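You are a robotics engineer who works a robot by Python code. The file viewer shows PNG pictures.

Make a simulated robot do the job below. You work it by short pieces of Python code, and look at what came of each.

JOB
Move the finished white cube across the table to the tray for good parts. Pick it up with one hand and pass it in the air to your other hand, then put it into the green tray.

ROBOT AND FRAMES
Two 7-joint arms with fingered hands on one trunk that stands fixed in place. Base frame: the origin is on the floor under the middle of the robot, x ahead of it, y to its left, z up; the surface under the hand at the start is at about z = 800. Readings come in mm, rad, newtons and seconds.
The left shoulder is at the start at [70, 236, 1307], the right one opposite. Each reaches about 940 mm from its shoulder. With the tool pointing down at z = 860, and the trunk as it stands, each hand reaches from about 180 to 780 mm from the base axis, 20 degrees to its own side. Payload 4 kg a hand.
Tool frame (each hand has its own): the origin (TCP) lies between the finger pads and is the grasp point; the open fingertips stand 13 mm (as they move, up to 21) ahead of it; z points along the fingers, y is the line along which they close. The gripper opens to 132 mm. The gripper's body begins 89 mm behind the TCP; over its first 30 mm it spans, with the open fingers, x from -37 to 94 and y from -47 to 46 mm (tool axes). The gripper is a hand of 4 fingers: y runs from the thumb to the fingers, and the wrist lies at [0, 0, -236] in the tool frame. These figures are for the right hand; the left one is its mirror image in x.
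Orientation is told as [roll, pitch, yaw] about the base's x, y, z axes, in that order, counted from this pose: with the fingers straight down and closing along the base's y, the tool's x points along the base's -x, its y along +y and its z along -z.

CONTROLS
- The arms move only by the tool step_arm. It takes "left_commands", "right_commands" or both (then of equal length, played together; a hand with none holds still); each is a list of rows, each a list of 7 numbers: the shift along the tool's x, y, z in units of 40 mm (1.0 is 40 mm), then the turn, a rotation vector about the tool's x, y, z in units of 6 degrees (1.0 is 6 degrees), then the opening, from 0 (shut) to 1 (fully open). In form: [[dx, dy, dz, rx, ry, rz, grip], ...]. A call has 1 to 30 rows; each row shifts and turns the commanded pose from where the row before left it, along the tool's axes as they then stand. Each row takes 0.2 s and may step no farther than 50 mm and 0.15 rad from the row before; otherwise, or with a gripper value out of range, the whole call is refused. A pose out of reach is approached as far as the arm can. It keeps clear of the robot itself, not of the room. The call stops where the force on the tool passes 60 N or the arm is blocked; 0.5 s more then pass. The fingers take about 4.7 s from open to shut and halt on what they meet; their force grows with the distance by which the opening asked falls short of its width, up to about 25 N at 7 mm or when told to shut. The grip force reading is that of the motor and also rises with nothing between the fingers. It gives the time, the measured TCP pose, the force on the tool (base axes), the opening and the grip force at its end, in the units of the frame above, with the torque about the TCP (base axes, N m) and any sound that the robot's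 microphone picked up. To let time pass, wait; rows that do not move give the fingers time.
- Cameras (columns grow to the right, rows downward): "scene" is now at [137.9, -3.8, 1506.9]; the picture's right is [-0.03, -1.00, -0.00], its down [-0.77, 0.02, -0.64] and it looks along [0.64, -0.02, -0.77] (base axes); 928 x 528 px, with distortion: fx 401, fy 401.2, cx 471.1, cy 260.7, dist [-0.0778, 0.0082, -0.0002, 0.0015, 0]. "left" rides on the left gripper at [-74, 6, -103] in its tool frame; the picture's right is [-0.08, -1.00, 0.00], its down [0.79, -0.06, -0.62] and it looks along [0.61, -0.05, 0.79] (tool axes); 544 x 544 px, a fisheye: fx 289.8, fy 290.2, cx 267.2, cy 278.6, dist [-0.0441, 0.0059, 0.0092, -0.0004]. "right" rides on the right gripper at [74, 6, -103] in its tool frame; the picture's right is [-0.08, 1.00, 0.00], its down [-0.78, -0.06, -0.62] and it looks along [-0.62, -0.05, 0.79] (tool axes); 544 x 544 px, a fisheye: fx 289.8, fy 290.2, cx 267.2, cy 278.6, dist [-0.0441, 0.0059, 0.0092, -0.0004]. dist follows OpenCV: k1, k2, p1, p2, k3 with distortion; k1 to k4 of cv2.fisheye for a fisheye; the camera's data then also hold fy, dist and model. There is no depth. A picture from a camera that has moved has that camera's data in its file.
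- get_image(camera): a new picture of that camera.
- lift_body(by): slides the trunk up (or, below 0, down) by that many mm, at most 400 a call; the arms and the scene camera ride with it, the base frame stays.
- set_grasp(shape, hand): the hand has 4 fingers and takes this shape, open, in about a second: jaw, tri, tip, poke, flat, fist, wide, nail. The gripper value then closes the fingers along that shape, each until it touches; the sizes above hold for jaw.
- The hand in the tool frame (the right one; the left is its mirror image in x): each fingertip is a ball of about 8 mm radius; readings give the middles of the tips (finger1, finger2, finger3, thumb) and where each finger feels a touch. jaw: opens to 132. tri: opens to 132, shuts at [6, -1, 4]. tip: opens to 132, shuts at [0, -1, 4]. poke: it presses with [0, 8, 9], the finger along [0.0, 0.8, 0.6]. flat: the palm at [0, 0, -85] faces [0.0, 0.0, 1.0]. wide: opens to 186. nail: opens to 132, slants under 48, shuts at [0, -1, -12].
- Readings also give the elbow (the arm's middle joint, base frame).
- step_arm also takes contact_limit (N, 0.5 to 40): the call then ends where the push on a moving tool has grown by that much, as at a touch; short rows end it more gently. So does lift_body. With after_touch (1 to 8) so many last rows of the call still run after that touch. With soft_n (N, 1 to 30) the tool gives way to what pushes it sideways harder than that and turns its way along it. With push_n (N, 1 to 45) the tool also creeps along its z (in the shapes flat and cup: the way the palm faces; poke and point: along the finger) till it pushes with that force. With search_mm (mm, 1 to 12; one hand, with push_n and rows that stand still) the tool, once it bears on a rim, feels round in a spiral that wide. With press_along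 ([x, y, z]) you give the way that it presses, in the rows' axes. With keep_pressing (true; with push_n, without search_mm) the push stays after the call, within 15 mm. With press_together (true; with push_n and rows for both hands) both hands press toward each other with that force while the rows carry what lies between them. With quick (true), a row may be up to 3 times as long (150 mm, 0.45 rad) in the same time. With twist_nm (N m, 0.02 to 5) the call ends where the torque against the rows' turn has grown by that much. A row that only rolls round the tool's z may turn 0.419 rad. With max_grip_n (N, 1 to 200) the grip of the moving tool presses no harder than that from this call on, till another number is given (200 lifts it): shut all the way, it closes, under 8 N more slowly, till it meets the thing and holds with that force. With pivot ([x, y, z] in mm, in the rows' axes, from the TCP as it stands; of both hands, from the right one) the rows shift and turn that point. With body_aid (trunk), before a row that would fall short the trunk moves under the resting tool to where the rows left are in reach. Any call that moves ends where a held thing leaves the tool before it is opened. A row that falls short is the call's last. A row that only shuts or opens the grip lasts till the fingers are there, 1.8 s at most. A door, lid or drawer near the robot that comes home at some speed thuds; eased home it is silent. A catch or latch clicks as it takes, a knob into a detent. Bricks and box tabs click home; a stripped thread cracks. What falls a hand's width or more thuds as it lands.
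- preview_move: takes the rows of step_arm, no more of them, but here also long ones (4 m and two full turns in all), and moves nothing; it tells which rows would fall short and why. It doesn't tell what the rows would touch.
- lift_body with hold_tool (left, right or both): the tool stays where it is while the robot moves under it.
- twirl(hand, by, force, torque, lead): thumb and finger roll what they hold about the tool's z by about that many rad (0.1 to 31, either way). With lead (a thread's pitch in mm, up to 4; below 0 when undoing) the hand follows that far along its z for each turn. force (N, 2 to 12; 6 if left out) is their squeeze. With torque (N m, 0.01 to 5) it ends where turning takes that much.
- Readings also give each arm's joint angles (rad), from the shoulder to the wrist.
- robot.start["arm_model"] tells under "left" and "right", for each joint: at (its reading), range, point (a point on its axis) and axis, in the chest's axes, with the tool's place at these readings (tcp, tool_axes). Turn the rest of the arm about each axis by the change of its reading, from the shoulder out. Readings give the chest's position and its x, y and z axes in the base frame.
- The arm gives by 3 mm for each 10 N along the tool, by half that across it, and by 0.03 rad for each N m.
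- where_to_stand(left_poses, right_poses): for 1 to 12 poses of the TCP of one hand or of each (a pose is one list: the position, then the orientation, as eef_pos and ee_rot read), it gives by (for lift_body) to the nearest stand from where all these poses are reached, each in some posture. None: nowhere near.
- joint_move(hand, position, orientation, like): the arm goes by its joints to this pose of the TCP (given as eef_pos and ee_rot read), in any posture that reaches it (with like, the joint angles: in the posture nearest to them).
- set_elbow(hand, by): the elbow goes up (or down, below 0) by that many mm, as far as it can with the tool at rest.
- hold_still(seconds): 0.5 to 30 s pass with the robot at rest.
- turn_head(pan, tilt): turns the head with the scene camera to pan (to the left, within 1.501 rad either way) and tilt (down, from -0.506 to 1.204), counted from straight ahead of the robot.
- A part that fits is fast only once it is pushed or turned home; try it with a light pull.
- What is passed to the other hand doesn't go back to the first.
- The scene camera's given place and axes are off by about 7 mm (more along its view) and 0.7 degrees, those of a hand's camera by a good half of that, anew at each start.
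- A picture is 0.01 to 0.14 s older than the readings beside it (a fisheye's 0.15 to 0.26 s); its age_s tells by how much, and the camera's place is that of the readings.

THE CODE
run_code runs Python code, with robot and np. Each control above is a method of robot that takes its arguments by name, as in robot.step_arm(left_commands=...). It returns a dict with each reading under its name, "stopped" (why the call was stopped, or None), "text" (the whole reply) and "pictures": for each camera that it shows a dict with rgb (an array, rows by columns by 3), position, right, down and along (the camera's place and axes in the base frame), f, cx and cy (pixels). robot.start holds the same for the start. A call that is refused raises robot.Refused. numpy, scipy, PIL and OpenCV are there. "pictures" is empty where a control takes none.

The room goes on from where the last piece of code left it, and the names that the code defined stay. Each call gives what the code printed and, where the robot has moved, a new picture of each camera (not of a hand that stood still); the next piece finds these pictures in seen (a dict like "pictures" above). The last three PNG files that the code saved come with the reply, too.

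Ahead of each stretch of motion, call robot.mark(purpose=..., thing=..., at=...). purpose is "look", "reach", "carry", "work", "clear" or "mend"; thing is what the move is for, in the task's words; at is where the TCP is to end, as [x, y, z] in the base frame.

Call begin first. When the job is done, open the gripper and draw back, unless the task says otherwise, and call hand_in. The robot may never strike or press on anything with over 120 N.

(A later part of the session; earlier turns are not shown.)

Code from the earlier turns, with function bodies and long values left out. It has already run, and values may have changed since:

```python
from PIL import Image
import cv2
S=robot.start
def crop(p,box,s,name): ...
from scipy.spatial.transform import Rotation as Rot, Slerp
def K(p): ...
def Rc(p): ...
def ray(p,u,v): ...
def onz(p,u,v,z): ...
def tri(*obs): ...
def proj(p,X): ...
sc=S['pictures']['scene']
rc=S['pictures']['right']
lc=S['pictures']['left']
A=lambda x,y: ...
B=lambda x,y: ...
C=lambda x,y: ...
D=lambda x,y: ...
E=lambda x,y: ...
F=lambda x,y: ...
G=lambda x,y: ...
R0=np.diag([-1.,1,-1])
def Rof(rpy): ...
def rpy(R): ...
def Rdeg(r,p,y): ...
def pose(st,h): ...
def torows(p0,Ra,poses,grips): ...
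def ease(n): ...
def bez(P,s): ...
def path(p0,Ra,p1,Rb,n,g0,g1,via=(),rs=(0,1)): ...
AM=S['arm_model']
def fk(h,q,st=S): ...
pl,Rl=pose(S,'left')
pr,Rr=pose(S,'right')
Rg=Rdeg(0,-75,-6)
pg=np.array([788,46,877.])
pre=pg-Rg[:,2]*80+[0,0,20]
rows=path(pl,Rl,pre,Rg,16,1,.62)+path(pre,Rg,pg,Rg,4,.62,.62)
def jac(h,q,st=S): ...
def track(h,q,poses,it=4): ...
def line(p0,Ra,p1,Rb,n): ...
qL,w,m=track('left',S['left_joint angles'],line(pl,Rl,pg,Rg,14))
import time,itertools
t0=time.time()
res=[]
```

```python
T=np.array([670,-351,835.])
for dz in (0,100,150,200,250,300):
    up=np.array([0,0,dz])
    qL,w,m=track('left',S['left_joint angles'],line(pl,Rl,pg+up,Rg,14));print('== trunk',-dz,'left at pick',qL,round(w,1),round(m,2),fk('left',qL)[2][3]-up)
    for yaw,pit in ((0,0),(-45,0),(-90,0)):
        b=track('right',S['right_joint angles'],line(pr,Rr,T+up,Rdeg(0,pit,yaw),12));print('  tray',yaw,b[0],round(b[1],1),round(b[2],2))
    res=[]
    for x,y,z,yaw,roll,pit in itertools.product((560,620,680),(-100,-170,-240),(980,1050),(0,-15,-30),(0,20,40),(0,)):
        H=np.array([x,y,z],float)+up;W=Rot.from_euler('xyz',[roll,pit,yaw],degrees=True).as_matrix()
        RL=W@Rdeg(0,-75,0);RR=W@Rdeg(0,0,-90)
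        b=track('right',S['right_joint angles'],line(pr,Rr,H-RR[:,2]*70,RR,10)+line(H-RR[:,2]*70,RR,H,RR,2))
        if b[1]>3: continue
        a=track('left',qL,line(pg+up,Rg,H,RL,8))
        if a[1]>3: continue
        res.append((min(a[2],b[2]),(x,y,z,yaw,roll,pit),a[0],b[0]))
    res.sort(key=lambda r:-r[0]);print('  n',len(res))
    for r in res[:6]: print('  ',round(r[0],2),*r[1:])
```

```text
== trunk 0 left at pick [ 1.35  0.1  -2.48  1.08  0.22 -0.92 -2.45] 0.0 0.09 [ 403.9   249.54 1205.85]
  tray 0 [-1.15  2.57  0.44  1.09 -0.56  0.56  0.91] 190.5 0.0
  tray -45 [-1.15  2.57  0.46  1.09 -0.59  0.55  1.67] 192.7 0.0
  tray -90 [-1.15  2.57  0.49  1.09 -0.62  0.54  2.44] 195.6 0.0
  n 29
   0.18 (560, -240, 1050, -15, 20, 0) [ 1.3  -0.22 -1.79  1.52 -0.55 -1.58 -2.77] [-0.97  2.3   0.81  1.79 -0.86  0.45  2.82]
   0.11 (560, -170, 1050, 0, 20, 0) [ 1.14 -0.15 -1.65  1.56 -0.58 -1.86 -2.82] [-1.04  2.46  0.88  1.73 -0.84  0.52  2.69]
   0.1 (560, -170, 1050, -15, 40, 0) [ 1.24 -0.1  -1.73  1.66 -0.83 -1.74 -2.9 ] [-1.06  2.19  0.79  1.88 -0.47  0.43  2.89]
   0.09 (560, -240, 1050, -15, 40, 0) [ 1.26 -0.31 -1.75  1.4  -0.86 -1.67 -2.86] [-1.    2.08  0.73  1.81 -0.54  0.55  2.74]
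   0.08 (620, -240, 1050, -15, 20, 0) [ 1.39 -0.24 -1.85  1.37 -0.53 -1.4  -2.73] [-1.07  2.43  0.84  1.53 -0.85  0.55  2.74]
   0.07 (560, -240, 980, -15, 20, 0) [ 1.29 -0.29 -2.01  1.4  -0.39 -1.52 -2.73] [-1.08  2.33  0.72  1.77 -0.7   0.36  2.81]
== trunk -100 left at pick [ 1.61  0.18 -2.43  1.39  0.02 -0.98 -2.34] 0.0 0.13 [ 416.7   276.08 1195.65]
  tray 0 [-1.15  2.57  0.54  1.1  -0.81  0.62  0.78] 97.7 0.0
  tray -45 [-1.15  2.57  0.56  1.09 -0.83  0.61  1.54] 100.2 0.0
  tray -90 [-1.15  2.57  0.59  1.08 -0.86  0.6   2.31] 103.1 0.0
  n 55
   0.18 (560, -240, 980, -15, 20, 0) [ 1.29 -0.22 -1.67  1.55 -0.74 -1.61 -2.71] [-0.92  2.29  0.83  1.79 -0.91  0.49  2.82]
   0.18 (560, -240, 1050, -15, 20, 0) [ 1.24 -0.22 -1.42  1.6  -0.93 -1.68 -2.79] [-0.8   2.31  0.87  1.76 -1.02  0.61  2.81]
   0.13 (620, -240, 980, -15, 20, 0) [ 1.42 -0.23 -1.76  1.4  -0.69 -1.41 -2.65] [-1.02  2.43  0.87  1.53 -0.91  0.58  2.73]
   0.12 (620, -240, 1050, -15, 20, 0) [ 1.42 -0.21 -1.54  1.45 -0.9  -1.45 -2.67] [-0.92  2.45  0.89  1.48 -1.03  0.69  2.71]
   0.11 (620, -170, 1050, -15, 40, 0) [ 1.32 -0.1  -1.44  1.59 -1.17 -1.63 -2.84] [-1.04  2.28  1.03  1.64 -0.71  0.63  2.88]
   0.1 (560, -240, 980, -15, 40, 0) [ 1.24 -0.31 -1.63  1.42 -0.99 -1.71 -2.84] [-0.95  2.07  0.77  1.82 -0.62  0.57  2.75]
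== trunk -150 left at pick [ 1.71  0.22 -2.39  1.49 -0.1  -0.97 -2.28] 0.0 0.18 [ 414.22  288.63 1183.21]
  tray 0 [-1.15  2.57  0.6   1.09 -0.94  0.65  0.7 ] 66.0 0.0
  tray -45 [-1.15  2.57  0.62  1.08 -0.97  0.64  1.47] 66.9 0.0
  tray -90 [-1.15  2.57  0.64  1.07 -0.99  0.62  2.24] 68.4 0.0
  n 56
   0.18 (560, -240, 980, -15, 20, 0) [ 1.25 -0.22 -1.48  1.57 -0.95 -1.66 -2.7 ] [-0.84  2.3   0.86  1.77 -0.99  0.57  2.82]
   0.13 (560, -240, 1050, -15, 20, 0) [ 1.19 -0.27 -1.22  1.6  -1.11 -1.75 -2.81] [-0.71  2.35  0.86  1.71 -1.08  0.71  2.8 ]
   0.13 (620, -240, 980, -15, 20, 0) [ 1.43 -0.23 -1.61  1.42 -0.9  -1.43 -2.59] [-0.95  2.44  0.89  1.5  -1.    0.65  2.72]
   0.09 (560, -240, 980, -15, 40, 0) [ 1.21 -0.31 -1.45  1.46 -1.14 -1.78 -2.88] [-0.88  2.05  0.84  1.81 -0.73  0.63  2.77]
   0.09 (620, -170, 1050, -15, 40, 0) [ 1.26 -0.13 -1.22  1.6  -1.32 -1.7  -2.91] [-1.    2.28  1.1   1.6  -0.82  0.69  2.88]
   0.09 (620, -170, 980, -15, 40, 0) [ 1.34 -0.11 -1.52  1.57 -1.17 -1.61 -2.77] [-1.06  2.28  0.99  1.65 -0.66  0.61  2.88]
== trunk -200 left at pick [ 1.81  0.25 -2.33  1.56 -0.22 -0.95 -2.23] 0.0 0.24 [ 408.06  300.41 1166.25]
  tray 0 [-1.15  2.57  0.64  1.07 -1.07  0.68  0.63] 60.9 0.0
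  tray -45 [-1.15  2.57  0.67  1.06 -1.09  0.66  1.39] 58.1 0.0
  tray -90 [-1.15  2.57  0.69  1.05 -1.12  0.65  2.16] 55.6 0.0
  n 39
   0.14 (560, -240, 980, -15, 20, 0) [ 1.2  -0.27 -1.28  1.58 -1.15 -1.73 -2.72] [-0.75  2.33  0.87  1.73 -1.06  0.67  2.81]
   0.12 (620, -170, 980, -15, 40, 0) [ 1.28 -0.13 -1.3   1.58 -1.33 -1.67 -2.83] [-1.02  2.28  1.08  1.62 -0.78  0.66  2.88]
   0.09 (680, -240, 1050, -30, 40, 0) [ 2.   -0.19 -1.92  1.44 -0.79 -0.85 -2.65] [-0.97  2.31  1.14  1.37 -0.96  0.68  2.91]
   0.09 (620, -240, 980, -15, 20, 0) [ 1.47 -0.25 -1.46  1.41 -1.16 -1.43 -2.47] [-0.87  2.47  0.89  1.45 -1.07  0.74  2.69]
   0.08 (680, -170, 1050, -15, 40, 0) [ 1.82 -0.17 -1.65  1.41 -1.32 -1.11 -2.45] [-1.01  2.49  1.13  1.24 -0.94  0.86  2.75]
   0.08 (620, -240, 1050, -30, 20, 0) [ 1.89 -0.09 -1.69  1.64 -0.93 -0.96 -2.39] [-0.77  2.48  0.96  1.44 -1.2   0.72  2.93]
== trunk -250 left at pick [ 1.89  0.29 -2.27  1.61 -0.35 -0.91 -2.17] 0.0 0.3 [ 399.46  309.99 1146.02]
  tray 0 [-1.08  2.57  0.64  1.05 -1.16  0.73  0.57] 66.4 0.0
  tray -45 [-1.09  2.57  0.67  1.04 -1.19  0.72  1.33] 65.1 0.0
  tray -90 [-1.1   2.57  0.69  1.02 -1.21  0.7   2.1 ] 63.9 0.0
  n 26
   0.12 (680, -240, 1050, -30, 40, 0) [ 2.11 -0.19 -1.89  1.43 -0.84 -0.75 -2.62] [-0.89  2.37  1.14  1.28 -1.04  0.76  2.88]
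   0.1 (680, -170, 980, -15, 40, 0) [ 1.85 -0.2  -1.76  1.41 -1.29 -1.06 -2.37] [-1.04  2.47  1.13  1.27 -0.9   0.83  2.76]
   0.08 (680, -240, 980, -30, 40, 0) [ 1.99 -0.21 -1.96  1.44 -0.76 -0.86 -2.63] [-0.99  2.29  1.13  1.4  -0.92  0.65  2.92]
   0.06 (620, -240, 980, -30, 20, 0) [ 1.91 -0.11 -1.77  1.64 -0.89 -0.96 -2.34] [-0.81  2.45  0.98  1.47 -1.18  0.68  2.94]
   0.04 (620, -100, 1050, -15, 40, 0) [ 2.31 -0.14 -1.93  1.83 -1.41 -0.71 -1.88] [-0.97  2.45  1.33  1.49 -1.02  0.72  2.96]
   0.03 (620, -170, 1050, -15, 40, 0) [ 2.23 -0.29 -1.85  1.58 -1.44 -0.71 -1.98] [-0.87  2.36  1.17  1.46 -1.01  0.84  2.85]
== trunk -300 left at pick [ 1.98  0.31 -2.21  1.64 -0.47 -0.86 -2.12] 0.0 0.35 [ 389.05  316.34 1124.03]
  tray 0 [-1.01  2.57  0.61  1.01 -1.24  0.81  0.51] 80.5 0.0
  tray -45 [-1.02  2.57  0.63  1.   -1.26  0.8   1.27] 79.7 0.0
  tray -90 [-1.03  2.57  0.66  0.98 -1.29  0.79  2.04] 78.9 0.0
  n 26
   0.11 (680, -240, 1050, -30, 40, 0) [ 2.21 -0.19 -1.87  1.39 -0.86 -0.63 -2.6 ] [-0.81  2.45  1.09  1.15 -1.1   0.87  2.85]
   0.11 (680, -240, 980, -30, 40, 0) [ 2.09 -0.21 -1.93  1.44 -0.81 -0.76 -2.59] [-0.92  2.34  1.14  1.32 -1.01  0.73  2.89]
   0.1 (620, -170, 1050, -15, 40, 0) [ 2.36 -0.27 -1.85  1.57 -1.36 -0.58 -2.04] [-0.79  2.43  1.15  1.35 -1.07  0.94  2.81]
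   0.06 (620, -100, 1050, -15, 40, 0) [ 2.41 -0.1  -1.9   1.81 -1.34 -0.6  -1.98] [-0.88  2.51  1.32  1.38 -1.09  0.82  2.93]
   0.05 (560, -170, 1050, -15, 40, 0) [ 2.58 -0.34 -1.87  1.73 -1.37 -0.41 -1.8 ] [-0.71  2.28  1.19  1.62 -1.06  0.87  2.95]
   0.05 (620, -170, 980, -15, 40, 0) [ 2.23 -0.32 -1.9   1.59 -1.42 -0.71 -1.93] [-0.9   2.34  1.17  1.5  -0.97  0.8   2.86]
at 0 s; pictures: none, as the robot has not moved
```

```python
rng=np.random.default_rng(0)
def sols(h,p,R,n=40):
    rg=np.array(AM[h]['range']);out=[]
    for i in range(n):
        q=rng.uniform(rg[:,0],rg[:,1]);e,Re,_=jac(h,q)
        Re=Rot.from_matrix(Re).as_matrix()
        q,_,_=track(h,q,line(e,Re,p,R,8)+[(p,R)]*8);q,w,m=track(h,q,[(p,R)])
        if w<1 and np.linalg.norm(Rot.from_matrix(R@jac(h,q)[1].T).as_rotvec())<.01 and not any(np.abs(q-o[0]).max()<.4 for o in out): out.append((q,m))
    return sorted(out,key=lambda o:-o[1])
for yaw in (0,-45,-90,-135,-180):
    print('tray',yaw)
    for q,m in sols('right',T,Rdeg(0,0,yaw)): print('   ',q,round(m,2),fk('right',q)[2][3])
for H,yaw in [((620,-100,1000),-30),((620,-100,1000),-45),((600,-100,1000),-60)]:
    print(H,yaw);H=np.array(H,float)
    for q,m in sols('right',H,Rdeg(0,0,yaw-90)): print('  R ',q,round(m,2),fk('right',q)[2][3])
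    for q,m in sols('left',H,Rdeg(0,-75,yaw)): print('  L ',q,round(m,2),fk('left',q)[2][3])
print('start');
for q,m in sols('right',pr,Rr): print('  R ',q,round(m,2),fk('right',q)[2][3])
```

```text
tray 0
    [ 0.81  0.2   0.22  0.77 -0.88 -1.6  -0.99] 0.4 [ 335.98 -311.97 1094.44]
    [ 1.45  0.38 -2.15  0.64 -1.08  0.42  0.4 ] 0.39 [ 398.31 -340.8  1251.88]
    [ 0.77  0.09  0.03  0.85  0.7  -1.64 -2.36] 0.37 [ 334.62 -269.5  1082.11]
    [ 0.71  0.13  0.17  0.96 -0.16 -1.68 -1.63] 0.33 [ 316.73 -285.72 1065.47]
    [ 1.48 -0.    2.25  0.67  1.04  0.45  2.32] 0.32 [ 414.71 -258.97 1256.59]
    [ 1.25  0.31 -1.01  0.18 -1.32 -0.49 -0.28] 0.15 [ 397.16 -316.92 1216.29]
    [ 1.28  0.07  1.25  0.15  1.32 -0.37  3.  ] 0.0 [ 403.56 -290.41 1219.74]
tray -45
    [ 0.85  0.06  0.05  0.72  0.96 -1.57 -1.83] 0.43 [ 351.23 -259.73 1101.82]
    [ 1.44  0.38 -2.11  0.61 -1.11  0.39  1.14] 0.36 [ 398.05 -339.51 1248.04]
    [ 0.74  0.16  0.24  0.89 -0.58 -1.66 -0.48] 0.35 [ 324.4  -297.21 1076.3 ]
    [ 0.7   0.12  0.12  0.96  0.11 -1.68 -1.07] 0.33 [ 317.28 -281.16 1065.13]
    [ 0.95  0.31 -0.03  0.52 -1.2  -1.35  0.17] 0.27 [ 359.   -339.18 1141.01]
    [ 1.35  0.04  1.79  0.36  1.29  0.11 -2.8 ] 0.18 [ 406.2  -280.05 1224.06]
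    [ 1.1   0.35 -0.44  0.35 -1.29 -1.    0.36] 0.17 [ 377.57 -343.06 1181.72]
    [1.56 0.01 2.48 0.79 0.83 0.58 2.88] 0.09 [ 417.21 -259.92 1279.12]
tray -90
    [ 0.74  0.16  0.24  0.89 -0.58 -1.66  0.3 ] 0.35 [ 324.25 -297.04 1076.09]
    [ 0.73  0.11  0.07  0.93  0.41 -1.67 -0.53] 0.34 [ 323.01 -276.3  1070.22]
    [ 1.38  0.02  1.93  0.46  1.23  0.22 -2.12] 0.23 [ 408.96 -270.73 1231.08]
    [ 1.36  0.36 -1.84  0.46 -1.24  0.21  1.73] 0.23 [ 397.71 -328.51 1230.47]
    [ 1.12  0.35 -0.5   0.33 -1.3  -0.95  1.16] 0.17 [ 380.02 -341.75 1186.73]
tray -135
    [ 0.82  0.08  0.04  0.77  0.87 -1.61 -0.16] 0.4 [ 344.35 -263.88 1093.23]
    [ 0.73  0.14  0.22  0.92 -0.44 -1.67  0.97] 0.34 [ 320.78 -292.61 1071.22]
    [ 0.71  0.12  0.09  0.95  0.25 -1.67  0.39] 0.33 [ 319.3  -278.95 1066.79]
    [ 1.4   0.37 -1.98  0.54 -1.18  0.31  2.62] 0.29 [ 397.6  -335.38 1239.14]
    [ 1.4   0.01  1.98  0.5   1.21  0.26 -1.38] 0.26 [ 410.   -267.82 1234.5 ]
tray -180
    [ 0.84  0.07  0.05  0.73  0.95 -1.58  0.54] 0.43 [ 350.34 -260.28 1100.67]
    [ 0.8   0.2   0.23  0.78 -0.85 -1.61  2.12] 0.4 [ 334.54 -310.19 1092.04]
    [ 1.47 -0.    2.21  0.65  1.07  0.43 -0.79] 0.35 [ 414.15 -259.59 1253.22]
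    [ 0.71  0.12  0.12  0.96  0.12 -1.68  1.28] 0.33 [ 317.35 -280.98 1065.16]
    [ 1.49  0.38 -2.26  0.69 -1.    0.47 -2.66] 0.3 [ 399.09 -342.68 1260.84]
    [ 0.97  0.31 -0.07  0.5  -1.21 -1.32  2.55] 0.25 [ 361.16 -340.87 1145.89]
    [ 1.11 -0.01  0.56  0.37  1.29 -1.04  0.06] 0.18 [ 394.03 -248.58 1177.82]
    [ 1.14  0.35 -0.59  0.3  -1.31 -0.86  2.76] 0.16 [ 383.51 -339.08 1193.62]
(620, -100, 1000) -30
  R  [ 2.02  0.11 -2.43  1.36 -0.85  0.59 -2.91] 0.09 [ 393.66 -251.98 1437.31]
  L  [ 0.6   0.37 -1.24  1.81  0.39 -0.71  2.18] 0.7 [ 267.75  333.2  1036.77]
  L  [ 0.2   0.08 -0.72  1.82  0.15 -0.63  1.72] 0.49 [161.45 244.05 970.66]
  L  [ 1.    0.43 -1.72  1.8   0.53 -0.81  2.56] 0.45 [ 345.21  350.92 1126.09]
  L  [ 1.67  0.11 -2.51  1.8   0.54 -1.05 -2.84] 0.05 [ 418.62  254.19 1317.51]
(620, -100, 1000) -45
  R  [ 1.96  0.15 -2.29  1.32 -1.01  0.52 -2.75] 0.26 [ 399.7  -265.88 1418.26]
  L  [ 0.57  0.45 -1.04  1.79 -0.08 -0.45  2.32] 0.68 [ 260.39  361.22 1043.16]
  L  [ 0.18  0.02 -0.4   1.77 -0.48 -0.55  1.83] 0.43 [162.84 231.83 970.95]
  L  [ 1.    0.55 -1.6   1.78  0.21 -0.47  2.66] 0.35 [ 333.02  388.88 1136.49]
  L  [ 1.66  0.22 -2.54  1.75  0.67 -0.66 -3.  ] 0.0 [ 414.02  295.47 1313.  ]
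(600, -100, 1000) -60
  R  [ 1.94  0.21 -2.21  1.41 -1.07  0.44 -2.47] 0.35 [ 398.27 -284.5  1415.82]
  L  [ 0.54  0.44 -0.83  1.73 -0.46 -0.21  2.3 ] 0.7 [ 253.92  363.82 1039.86]
  L  [ 0.88  0.6  -1.35  1.74 -0.11 -0.14  2.57] 0.43 [ 309.16  405.68 1118.36]
  L  [ 0.27  0.01 -0.22  1.67 -0.94 -0.44  1.91] 0.41 [191.07 232.23 980.01]
start
  R  [ 2.24  0.83 -2.31  1.74 -1.29  0.39  0.81] 0.18 [ 281.35 -475.31 1447.7 ]
  R  [-0.77  2.41  0.61  1.77 -1.1   0.48  0.87] 0.16 [ 277.19 -455.25 1482.3 ]
  R  [ 2.29 -0.3   2.37  1.8   0.9   0.55  1.73] 0.1 [ 338.56 -153.03 1514.53]
at 0 s; pictures: none, as the robot has not moved
```

```python
qL,w,m=track('left',S['left_joint angles'],line(pl,Rl,pg,Rg,14))
qT=np.array([1.44,0.38,-2.11,0.61,-1.11,0.39,1.92]);RT=Rdeg(0,0,-90)
res=[]
for x,y,z,yaw,roll,pit in itertools.product((560,620,680),(-80,-150,-220),(980,1040),(5,-6,-15,-25),(0,15,30),(0,-10,15)):
    H=np.array([x,y,z],float);W=Rot.from_euler('xyz',[roll,pit,yaw],degrees=True).as_matrix()
    RL=W@Rdeg(0,-75,0);RR=W@Rdeg(0,0,-90)
    b=track('right',qT,line(T,RT,H,RR,10))
    if b[1]>3: continue
    b2=track('right',b[0],line(H,RR,H-RR[:,2]*80,RR,3))
    if b2[1]>3: continue
    a=track('left',qL,line(pg,Rg,H,RL,8))
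    if a[1]>3: continue
    res.append((min(a[2],b[2],b2[2]),(x,y,z,yaw,roll,pit),a[0],b[0],b2[0]))
res.sort(key=lambda r:-r[0]);print('  n',len(res))
for r in res[:25]: print('  ',round(r[0],2),*r[1:4])
print('upright')
for r in [r for r in res if r[1][4]==0 and r[1][5]==0][:12]: print('  ',round(r[0],2),*r[1:4])
q0=np.array(S['right_joint angles']);q1=res[0][4]
for s in np.linspace(0,1,11):
    e,R,pts=fk('right',q0+(q1-q0)*s);print(round(s,1),e,R[:,2],pts[3])
```

```text
n 504
   0.31 (680, -80, 980, -15, 30, 15) [ 1.51  0.07 -1.97  1.53 -0.73 -1.08 -2.65] [ 1.57  0.26 -1.87  0.74 -1.12  0.76  2.53]
   0.3 (620, -80, 980, -6, 30, -10) [ 1.39 -0.08 -2.22  1.54 -0.3  -1.71 -2.71] [ 1.51  0.68 -1.67  1.6  -0.91  0.09  2.56]
   0.3 (680, -80, 980, 5, 15, -10) [ 1.32 -0.11 -2.13  1.29 -0.19 -1.6  -2.64] [ 1.66  0.36 -1.85  1.19 -1.06  0.24  2.36]
   0.29 (680, -80, 1040, 5, 15, -10) [ 1.38 -0.03 -1.99  1.43 -0.29 -1.65 -2.67] [ 1.78  0.36 -1.86  1.22 -1.11  0.32  2.39]
   0.29 (680, -150, 1040, -15, 30, 15) [ 1.49 -0.08 -1.75  1.38 -0.95 -1.08 -2.64] [ 1.71  0.37 -1.98  0.79 -1.17  0.9   2.47]
   0.29 (680, -80, 980, -6, 30, -10) [ 1.42 -0.11 -2.26  1.37 -0.27 -1.53 -2.7 ] [ 1.53  0.55 -1.69  1.31 -0.92  0.21  2.45]
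   0.29 (680, -80, 980, -6, 30, 0) [ 1.4  -0.02 -2.05  1.43 -0.49 -1.43 -2.71] [ 1.56  0.43 -1.75  1.07 -1.02  0.45  2.43]
   0.29 (680, -80, 1040, -15, 30, 0) [ 1.59  0.08 -2.1   1.64 -0.46 -1.32 -2.71] [ 1.64  0.5  -1.68  1.23 -1.06  0.35  2.66]
   0.29 (680, -150, 980, -15, 30, 15) [ 1.45 -0.11 -1.91  1.31 -0.77 -1.07 -2.67] [ 1.6   0.35 -1.96  0.72 -1.13  0.85  2.43]
   0.29 (680, -80, 1040, -15, 30, 15) [ 1.54  0.11 -1.81  1.59 -0.94 -1.08 -2.59] [ 1.68  0.29 -1.88  0.81 -1.16  0.8   2.58]
   0.28 (680, -150, 1040, -15, 30, 0) [ 1.52 -0.09 -2.01  1.45 -0.55 -1.3  -2.72] [ 1.67  0.62 -1.73  1.24 -1.07  0.42  2.57]
   0.28 (680, -80, 980, -15, 30, 0) [ 1.54 -0.01 -2.26  1.54 -0.29 -1.31 -2.72] [ 1.53  0.49 -1.67  1.19 -1.    0.29  2.61]
   0.28 (620, -80, 980, -15, 30, 15) [ 1.34  0.14 -1.78  1.7  -0.89 -1.31 -2.67] [ 1.54  0.51 -1.7   1.21 -1.09  0.51  2.7 ]
   0.28 (680, -80, 980, 5, 30, 0) [ 1.25 -0.09 -1.84  1.26 -0.63 -1.58 -2.72] [ 1.61  0.31 -1.88  0.89 -1.05  0.66  2.21]
   0.28 (680, -80, 1040, -6, 30, -10) [ 1.49 -0.03 -2.12  1.51 -0.39 -1.56 -2.72] [ 1.64  0.56 -1.69  1.35 -0.98  0.26  2.51]
   0.28 (620, -80, 980, 5, 15, 0) [ 1.22  0.02 -1.87  1.54 -0.37 -1.71 -2.69] [ 1.7   0.37 -1.89  1.28 -1.13  0.36  2.45]
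   0.28 (620, -150, 980, -15, 30, 15) [ 1.31 -0.05 -1.74  1.49 -0.91 -1.3  -2.69] [ 1.57  0.62 -1.77  1.2  -1.1   0.59  2.59]
   0.27 (680, -80, 980, 5, 15, 0) [ 1.27 -0.02 -1.89  1.36 -0.4  -1.53 -2.65] [ 1.68  0.17 -2.    0.86 -1.15  0.56  2.27]
   0.27 (680, -80, 1040, -6, 30, 0) [ 1.42  0.05 -1.86  1.54 -0.66 -1.47 -2.73] [ 1.68  0.44 -1.76  1.12 -1.07  0.5   2.49]
   0.27 (620, -150, 980, -6, 30, 15) [ 1.16 -0.12 -1.56  1.36 -0.98 -1.49 -2.73] [ 1.63  0.51 -1.9   1.07 -1.14  0.74  2.41]
   0.27 (680, -150, 980, -25, 30, 15) [ 1.6  -0.07 -2.12  1.44 -0.54 -0.91 -2.71] [ 1.54  0.5  -1.73  0.94 -1.11  0.59  2.63]
   0.26 (620, -80, 980, -6, 30, 15) [ 1.12  0.08 -1.52  1.59 -1.02 -1.52 -2.74] [ 1.59  0.41 -1.83  1.08 -1.12  0.67  2.52]
   0.26 (620, -150, 980, -15, 30, 0) [ 1.41 -0.11 -2.09  1.51 -0.44 -1.46 -2.74] [ 1.53  0.77 -1.68  1.52 -0.98  0.25  2.63]
   0.26 (620, -150, 1040, -15, 30, -10) [ 1.51 -0.13 -2.16  1.58 -0.34 -1.59 -2.74] [ 1.63  0.86 -1.65  1.72 -0.98  0.11  2.69]
   0.26 (680, -80, 980, -25, 30, 15) [ 1.68  0.08 -2.22  1.62 -0.42 -0.92 -2.72] [ 1.51  0.4  -1.66  0.95 -1.1   0.5   2.73]
upright
   0.21 (560, -150, 980, 5, 0, 0) [ 1.19 -0.13 -1.94  1.54 -0.14 -1.78 -2.61] [ 1.82  0.45 -2.01  1.61 -1.24  0.22  2.62]
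   0.2 (560, -80, 980, 5, 0, 0) [ 1.27  0.04 -2.03  1.75 -0.06 -1.8  -2.6 ] [ 1.8   0.29 -1.98  1.52 -1.24  0.24  2.71]
   0.2 (620, -150, 980, 5, 0, 0) [ 1.22 -0.13 -1.91  1.39 -0.18 -1.62 -2.6 ] [ 1.8   0.33 -2.05  1.3  -1.24  0.31  2.45]
   0.2 (620, -80, 980, 5, 0, 0) [ 1.28  0.05 -1.98  1.6  -0.11 -1.65 -2.59] [ 1.78  0.17 -2.03  1.21 -1.24  0.34  2.53]
   0.19 (620, -80, 1040, 5, 0, 0) [ 1.28  0.11 -1.8   1.71 -0.23 -1.7  -2.65] [ 1.91  0.16 -2.06  1.24 -1.27  0.45  2.54]
   0.19 (620, -150, 1040, 5, 0, 0) [ 1.24 -0.08 -1.75  1.5  -0.29 -1.68 -2.64] [ 1.93  0.32 -2.08  1.33 -1.27  0.42  2.47]
   0.18 (680, -80, 980, 5, 0, 0) [ 1.3   0.03 -1.96  1.43 -0.16 -1.48 -2.58] [ 1.72 -0.04 -2.17  0.73 -1.26  0.54  2.29]
   0.18 (620, -150, 980, -6, 0, 0) [ 1.34 -0.05 -2.05  1.53 -0.08 -1.47 -2.6 ] [ 1.78  0.34 -2.02  1.29 -1.26  0.29  2.63]
   0.18 (680, -150, 980, 5, 0, 0) [ 1.25 -0.16 -1.91  1.2  -0.21 -1.45 -2.58] [ 1.74  0.14 -2.14  0.87 -1.25  0.47  2.24]
   0.18 (680, -80, 1040, 5, 0, 0) [ 1.32  0.09 -1.79  1.54 -0.29 -1.53 -2.61] [ 1.84 -0.04 -2.22  0.77 -1.29  0.65  2.3 ]
   0.17 (560, -150, 980, -6, 0, 0) [ 1.32 -0.07 -2.08  1.67 -0.05 -1.63 -2.61] [ 1.8   0.46 -1.98  1.6  -1.26  0.2   2.8 ]
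   0.17 (560, -220, 980, -6, 0, 0) [ 1.25 -0.23 -2.    1.44 -0.13 -1.59 -2.62] [ 1.83  0.61 -2.02  1.63 -1.26  0.19  2.68]
0.0 [ 527.9  -341.54 1081.55] [ 0. -0. -1.] [ 272.89 -451.52 1491.72]
0.1 [ 518.28 -466.28 1113.06] [ 0.1   0.08 -0.99] [ 198.01 -508.34 1483.3 ]
0.2 [ 483.68 -548.63 1100.17] [ 0.19  0.2  -0.96] [ 136.03 -550.79 1441.49]
0.3 [ 456.3  -576.55 1049.15] [ 0.27  0.36 -0.89] [ 100.93 -576.18 1376.16]
0.4 [ 455.29 -549.7   983.34] [ 0.31  0.53 -0.79] [ 100.46 -583.09 1302.67]
0.5 [ 481.26 -479.11  928.75] [ 0.29  0.68 -0.67] [ 134.25 -571.49 1238.19]
0.6 [ 521.97 -383.87  901.44] [ 0.21  0.8  -0.57] [ 194.11 -542.69 1197.46]
0.7 [ 564.07 -285.96  903.53] [ 0.08  0.85 -0.53] [ 266.26 -499.13 1189.56]
0.8 [ 602.61 -204.31  929.13] [-0.05  0.82 -0.57] [ 334.84 -443.99 1216.11]
0.9 [ 641.83 -149.93  974.88] [-0.13  0.72 -0.68] [ 385.53 -380.81 1271.58]
1.0 [ 686.97 -123.28 1046.92] [-0.09  0.54 -0.84] [ 408.38 -313.12 1345.07]
at 0 s; pictures: none, as the robot has not moved
```

```python
def show(st,hs=('left','right')):
    print('stopped',st['stopped'],'clock',st['clock'])
    for k,v in st.items():
        if any(k.startswith(h) for h in hs) or k in('chest position',) or 'sound' in k: print(' ',k,v)
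robot.mark(purpose='reach',thing='white cube',at=[788,46,877])
st=robot.set_grasp(shape='tip',hand='left');print(st['text'])
pl,Rl=pose(st,'left')
pre=pg-Rg[:,2]*75+[0,0,8]
rows=path(pl,Rl,pre,Rg,17,1,.62,via=[pre-Rg[:,2]*90+[0,0,20]])
st=robot.step_arm(left_commands=rows);print(st['text'])
```

```text
clock: 0.9
left_eef_pos: [480.4, 70.7, 1091.0]
left_ee_rot: [0.003, 0.0, 0.0]
left_contact_force: [0.4, 0.5, -0.4]
left_torque: [-0.03, 0.01, 0.01]
left_grip_width: 132.2
left_finger_force: 0.0
left_shape: tip
left_fingertips: [[-23.5, 98.2, -9.6], [0.1, 73.8, 4.6], [22.8, 98.3, -9.2], [-0.3, -75.7, 3.6]]
left_joint angles: [2.089, 0.367, -1.911, 1.894, -1.281, 0.408, -1.639]
left_elbow: [365.4, 332.3, 1461.4]
right_eef_pos: [532.3, -342.1, 1078.7]
right_ee_rot: [0.001, 0.0, 0.001]
right_contact_force: [0.0, 0.8, -0.3]
right_torque: [-0.01, 0.03, 0.01]
right_grip_width: 132.1
right_finger_force: 0.0
right_shape: jaw
right_fingertips: [[23.4, 74.1, 5.5], [-0.2, 74.5, 5.6], [-23.2, 74.6, 4.9], [-0.2, -75.0, 3.2]]
right_joint angles: [-0.737, 2.424, 0.56, 1.796, -1.063, 0.494, 0.895]
right_elbow: [273.5, -449.7, 1493.0]
trunk travel left (down, up): [-786.0, 154.0]
chest position: [5.2, -1.2, 1307.0]
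chest axes: [[1.0, 0.0, -0.0037], [0.0, 1.0, 0.0009], [0.0037, -0.0009, 1.0]]
head pan, tilt: [-0.03, 0.869]
clock: 5.5
left_eef_pos: [714.1, 55.0, 907.0]
left_ee_rot: [0.005, -1.304, -0.109]
left_contact_force: [0.5, 0.1, 0.1]
left_torque: [-0.03, -0.02, 0.01]
left_grip_width: 81.8
left_finger_force: 0.0
left_shape: tip
left_fingertips: [[-22.8, 98.3, -8.8], [-0.2, 48.5, 4.7], [23.1, 98.8, -8.9], [0.5, -50.5, 3.2]]
left_joint angles: [1.508, 0.169, -2.566, 1.508, 0.298, -1.176, -2.475]
left_elbow: [412.7, 276.9, 1259.0]
right_eef_pos: [532.2, -342.3, 1078.7]
right_ee_rot: [0.001, 0.0, 0.001]
right_contact_force: [-0.8, 0.3, -0.3]
right_torque: [0.01, 0.0, 0.0]
right_grip_width: 132.1
right_finger_force: 0.2
right_shape: jaw
right_fingertips: [[23.4, 74.1, 5.5], [-0.2, 74.5, 5.6], [-23.2, 74.6, 4.9], [-0.2, -75.0, 3.2]]
right_joint angles: [-0.735, 2.424, 0.56, 1.798, -1.063, 0.494, 0.895]
right_elbow: [273.5, -449.7, 1493.0]
left joints allow a turn about the tool's z of: [0.524, -6.283]
trunk travel left (down, up): [-786.0, 154.0]
chest position: [5.4, -1.3, 1306.7]
chest axes: [[1.0, 0.0, -0.0039], [0.0, 1.0, 0.0009], [0.0039, -0.0009, 1.0]]
head pan, tilt: [-0.03, 0.869]
at 6 s; pictures: scene, left
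```

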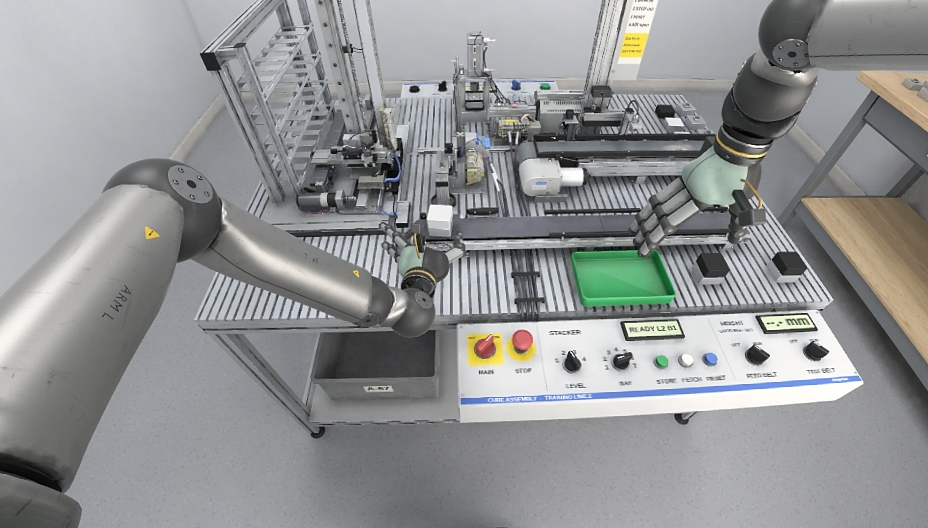

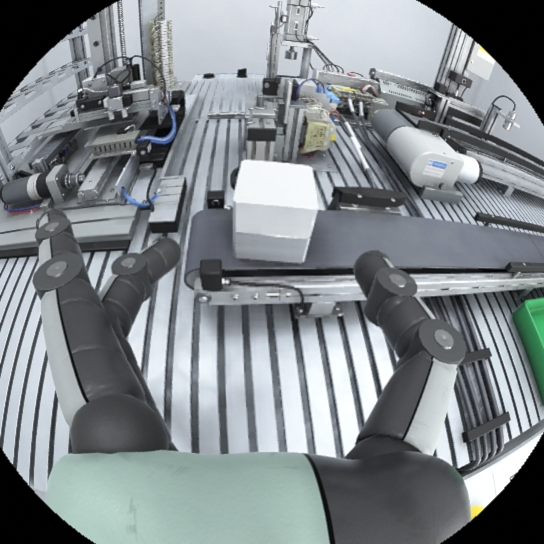

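```python
l1=seen['left'];s1=seen['scene']
crop(l1,(180,140,360,300),6,'a.png')
crop(s1,(410,190,480,250),14,'b.png')
crop(s1,(280,60,740,250),3,'c.png')
```

```text
at 6 s; pictures: a.png, b.png, c.png
```

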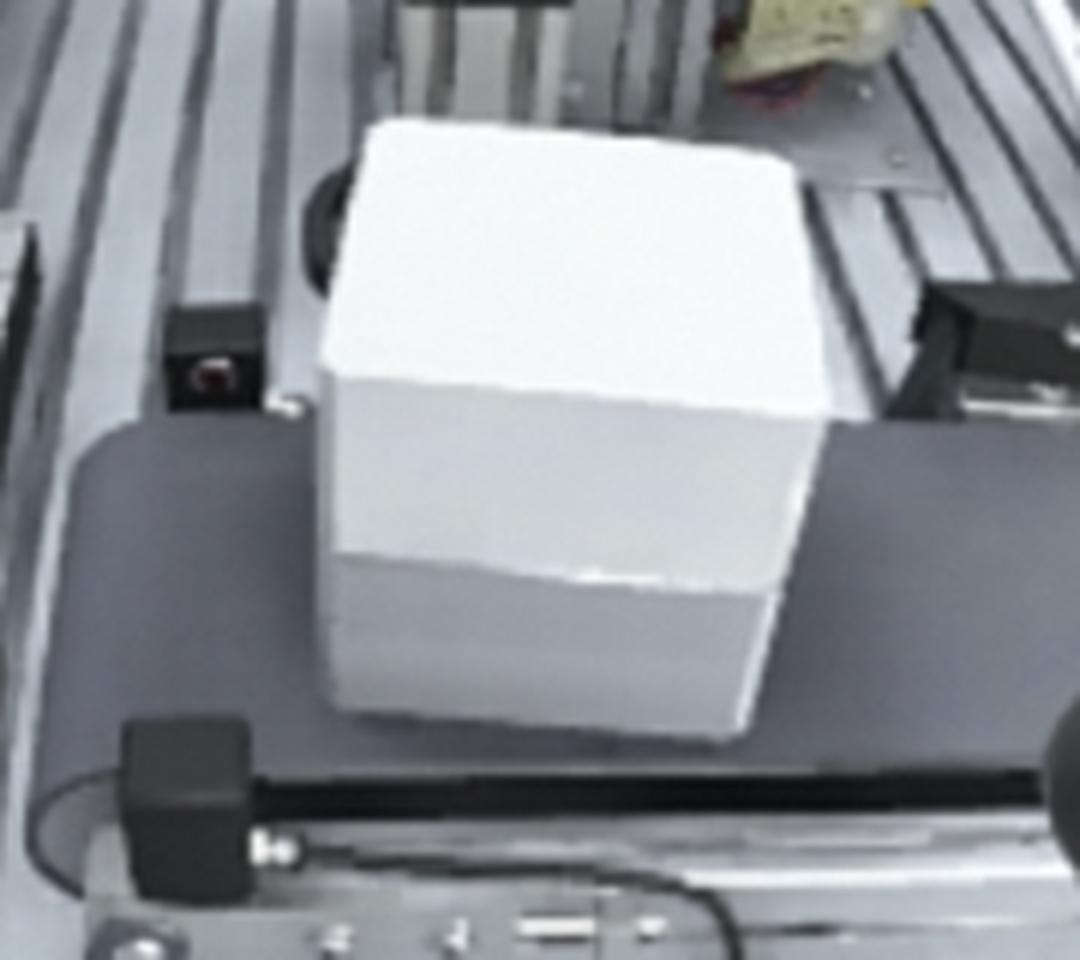

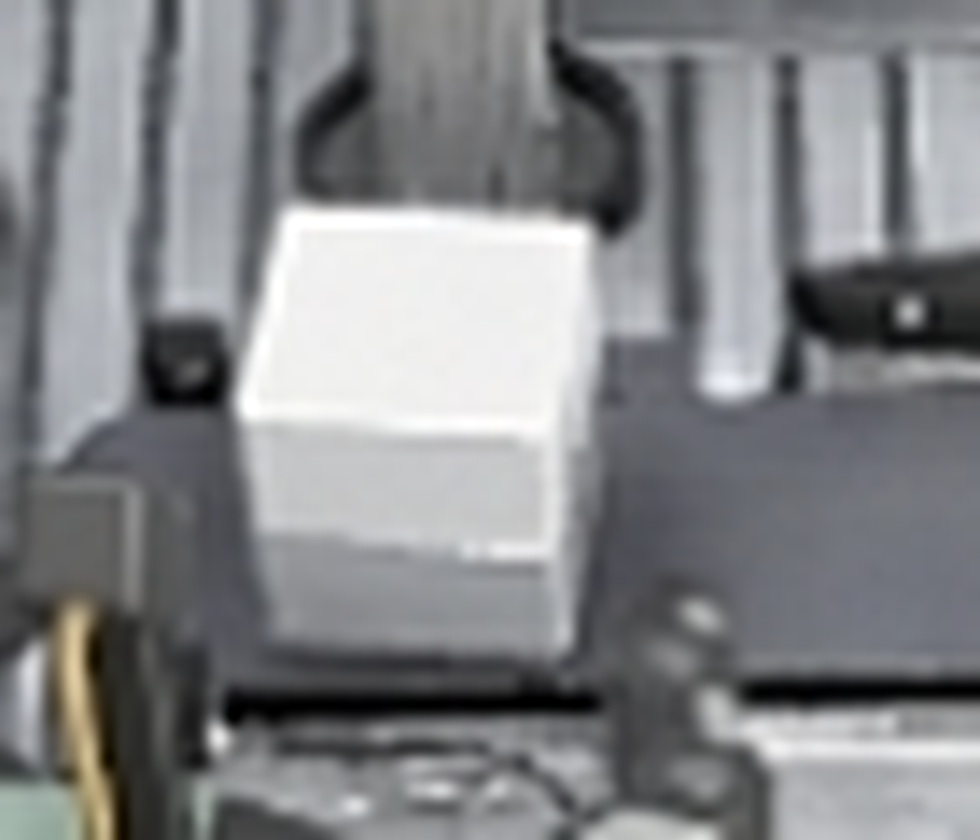

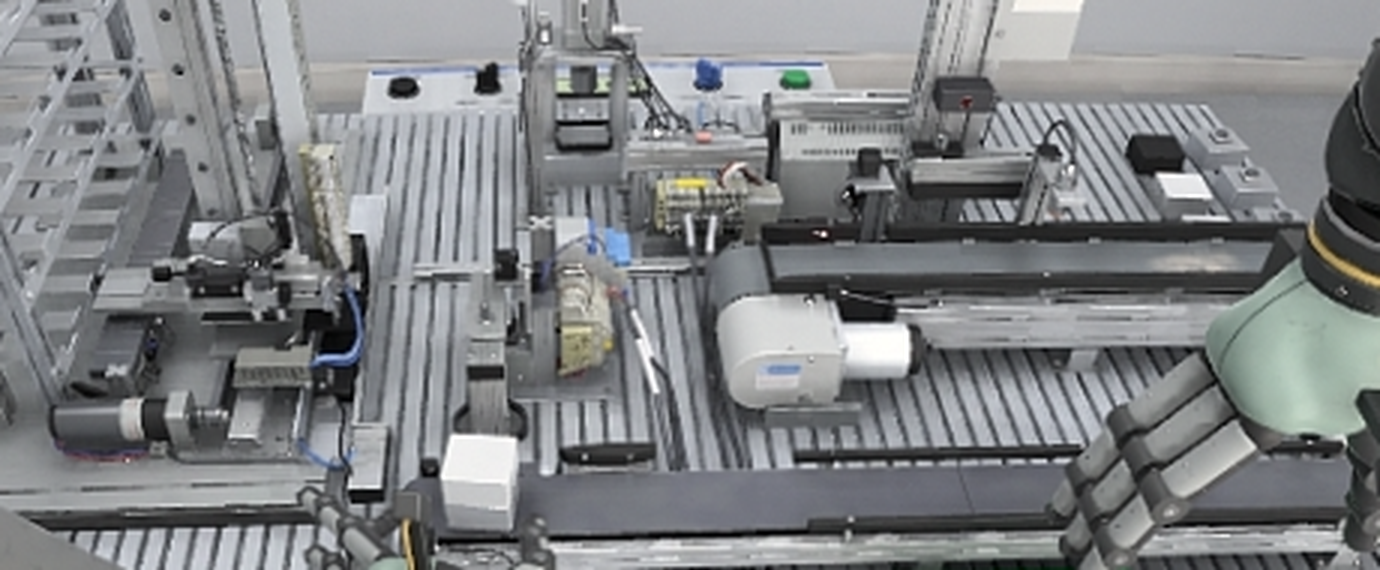

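```python
from scipy.optimize import least_squares
def px(o,s): return lambda x,y:np.array([o[0]+x/s-.5,o[1]+y/s-.5])
a=px((180,140),6);b=px((410,190),14);c=px((455,255),12)
obs={'l':(l1,[((-1,1,1),a(319,370)),((-1,-1,1),a(833,418)),((1,-1,1),a(791,154)),((1,1,1),a(371,115)),((-1,1,-1),a(325,707)),((-1,-1,-1),a(749,743))]),
 's':(s1,[((-1,1,1),b(236,415)),((-1,-1,1),b(559,437)),((1,-1,1),b(592,222)),((1,1,1),b(285,206)),((-1,1,-1),b(268,642)),((-1,-1,-1),b(572,660))]),
 'r':(rc,[((-1,1,1),c(543,568)),((-1,-1,1),c(345,567)),((1,-1,1),c(208,812)),((1,1,1),c(397,798)),((-1,1,-1),c(393,360))])}
def pert(p,d):
    q=dict(p);Rm=Rot.from_rotvec(d[3:]).as_matrix();q['position']=p['position']+d[:3]
    for k in('right','down','along'):q[k]=Rm@p[k]
    return q
pl,Rl=pose(st,'left')
tips=pl+np.array(st['left_fingertips'])@Rl.T
print(proj(l1,tips),proj(s1,tips))
def f(x):
    r=[];Rz=Rot.from_euler('z',x[3]).as_matrix()
    for i,(k,(p,o)) in enumerate(obs.items()):
        d=x[6+6*i:12+6*i];q=pert(p,d);sg=(4,.007) if k=='s' else (2.3,.004)
        X=[x[:3]+Rz@(np.array(s)*[x[4],x[4],x[5]]/2) for s,_ in o]
        r+=list(((proj(q,X)-[u for _,u in o])/.5).ravel())+list(d[:3]/sg[0])+list(d[3:]/sg[1])
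    return np.array(r)
sol=least_squares(f,np.r_[794,45,868,-.1,48,48,np.zeros(18)]);x=sol.x
print(x[:3],np.degrees(x[3]),x[4:6],sol.cost,np.sqrt(np.diag(np.linalg.inv(sol.jac.T@sol.jac)))[:6]);print(x[6:].reshape(3,6)*[1,1,1,57,57,57])
from PIL import ImageDraw
def over(p,box,s,name,pts=(),balls=(),segs=()):
    im=Image.fromarray(p['rgb']).crop(box); im=im.resize((im.width*s,im.height*s),Image.LANCZOS);d=ImageDraw.Draw(im)
    t=lambda X:(proj(p,X)+.5-box[:2])*s
    for X in pts:
        u,v=t(X)[0];d.ellipse([u-3,v-3,u+3,v+3],fill='red')
    for X in balls:
        n=X-p['position'];n/=np.linalg.norm(n);e1=np.cross(n,[0,1,0.1]);e1/=np.linalg.norm(e1);e2=np.cross(n,e1)
        d.line([tuple(u) for u in t([X+8*(np.cos(k)*e1+np.sin(k)*e2) for k in np.linspace(0,6.283,30)])],fill='red')
    for X,Y in segs: d.line([tuple(u) for u in t([np.array(X)*(1-k)+np.array(Y)*k for k in np.linspace(0,1,10)])],fill='magenta')
    im.save(name)
over(l1,(110,200,440,330),4,'a.png',balls=tips)
```

```text
[[ 51.56 222.22]
 [160.36 250.7 ]
 [ 77.04 298.46]
 [369.77 267.25]] [[385.77 224.18]
 [411.83 231.63]
 [387.69 243.25]
 [458.99 234.81]]
[787.23  40.99 874.53] -6.82035030657475 [49.6  49.75] 4.5738453814192255 [2.73 2.07 2.6  0.01 0.58 0.68]
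[[ 0.39 -0.13 -0.98 -0.03  0.14  0.01]
 [-0.23 -1.71 -0.29 -0.1   0.   -0.27]
 [-0.31  0.69  1.07  0.12 -0.03  0.07]]
at 6 s; pictures: a.png
```

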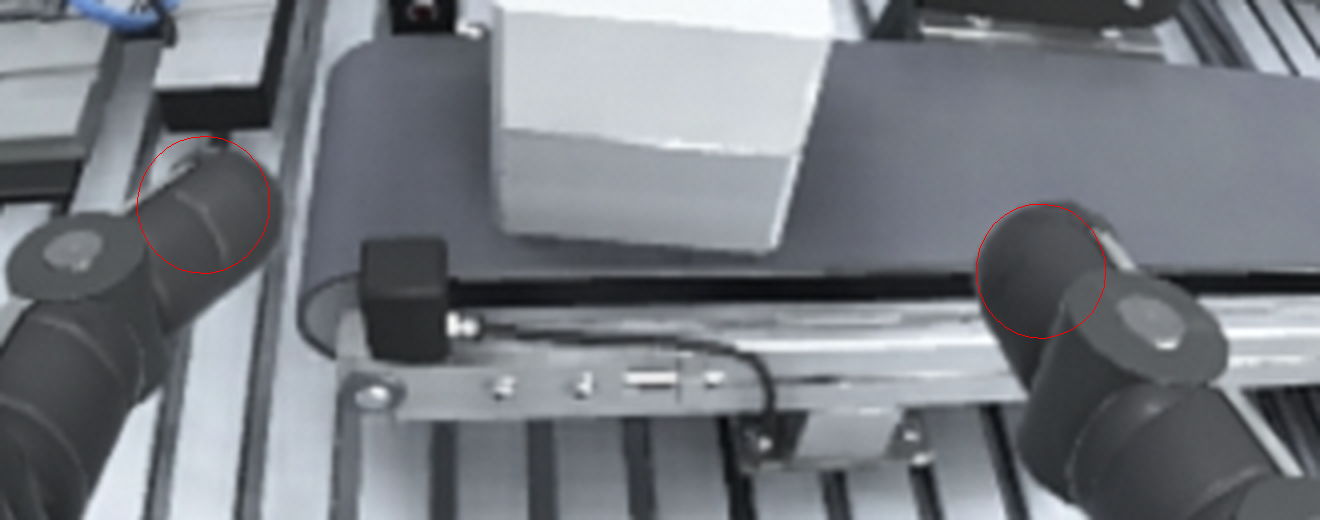

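```python
def intool(p,P,R,u,v,xp):
    o,d=ray(p,u,v);o=R.T@(o-P);d=R.T@d;return o+d*(xp-o[0])/d[0]
for n,u,v,xp in [('thumb distal',396,282,-9),('thumb mid',443,339,-10),('thumb base',392,458,0),('mid distal',129,262,-9),('idx distal',52,227,-32),('idx mid',57,271,-33),('idx base',120,432,-23),('palm edge',270,452,-37)]:
    print(n,intool(l1,pl,Rl,u,v,xp))
pl0,Rl0=pose(S,'left')
for n,u,v,xp in [('thumb distal',423,282,-9),('thumb mid',434,335,-10)]:
    print('open',n,intool(lc,pl0,Rl0,u,v,xp))
print('block',tri((l1,*a(122,718)),F(120,720),G(520,340)),tri((l1,*a(250,718)),F(205,720),G(482,347)))
cube=np.array([787.2,41.4,875.]);Wc=Rot.from_euler('z',-6.8,degrees=True).as_matrix()
for al in (75,80):
    Rg=Wc@Rdeg(0,-al,0);pg=cube+Wc@[-6.5,1,7]
    H=np.array([630,-130,975.]);W=Rot.from_euler('xyz',[15,0,0],degrees=True).as_matrix();RL=W@Rdeg(0,-al,0)
    L=path(pl,Rl,pg,Rg,6,.6,.56)+path(pg,Rg,H,RL,14,.4,.4,via=[pg+[0,0,100]])
    print(robot.preview_move(left_commands=L)['text'])
r1=robot.get_image(camera='right')['pictures']['right']
crop(r1,(400,130,544,340),5,'a.png')
crop(s1,(360,200,490,340),7,'b.png')
```

```text
thumb distal [ -9.   -52.66 -19.71]
thumb mid [-10.   -60.5  -51.25]
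thumb base [  0.   -34.97 -85.78]
mid distal [ -9.    54.03 -17.54]
idx distal [-32.    77.54 -30.24]
idx mid [-33.    55.6  -55.79]
idx base [-23.    27.02 -88.26]
palm edge [-37.     1.13 -92.8 ]
open thumb distal [ -9.   -67.95 -16.25]
open thumb mid [-10.   -57.78 -47.9 ]
block (array([763.27,  94.83, 851.11]), [2.9, 2.6, 1.3]) (array([759.44,  80.  , 855.22]), [3.2, 3.2, 0.8])
every row is in reach
left fingertips at the last pose, as now bent (base frame): [[627.0, -41.0, 1023.0], [635.0, -83.0, 985.0], [615.0, -30.0, 980.0], [634.0, -180.0, 960.0]]
every row is in reach
left fingertips at the last pose, as now bent (base frame): [[625.0, -41.0, 1023.0], [635.0, -83.0, 986.0], [617.0, -30.0, 979.0], [634.0, -180.0, 960.0]]
at 6 s; pictures: scene, a.png, b.png
```

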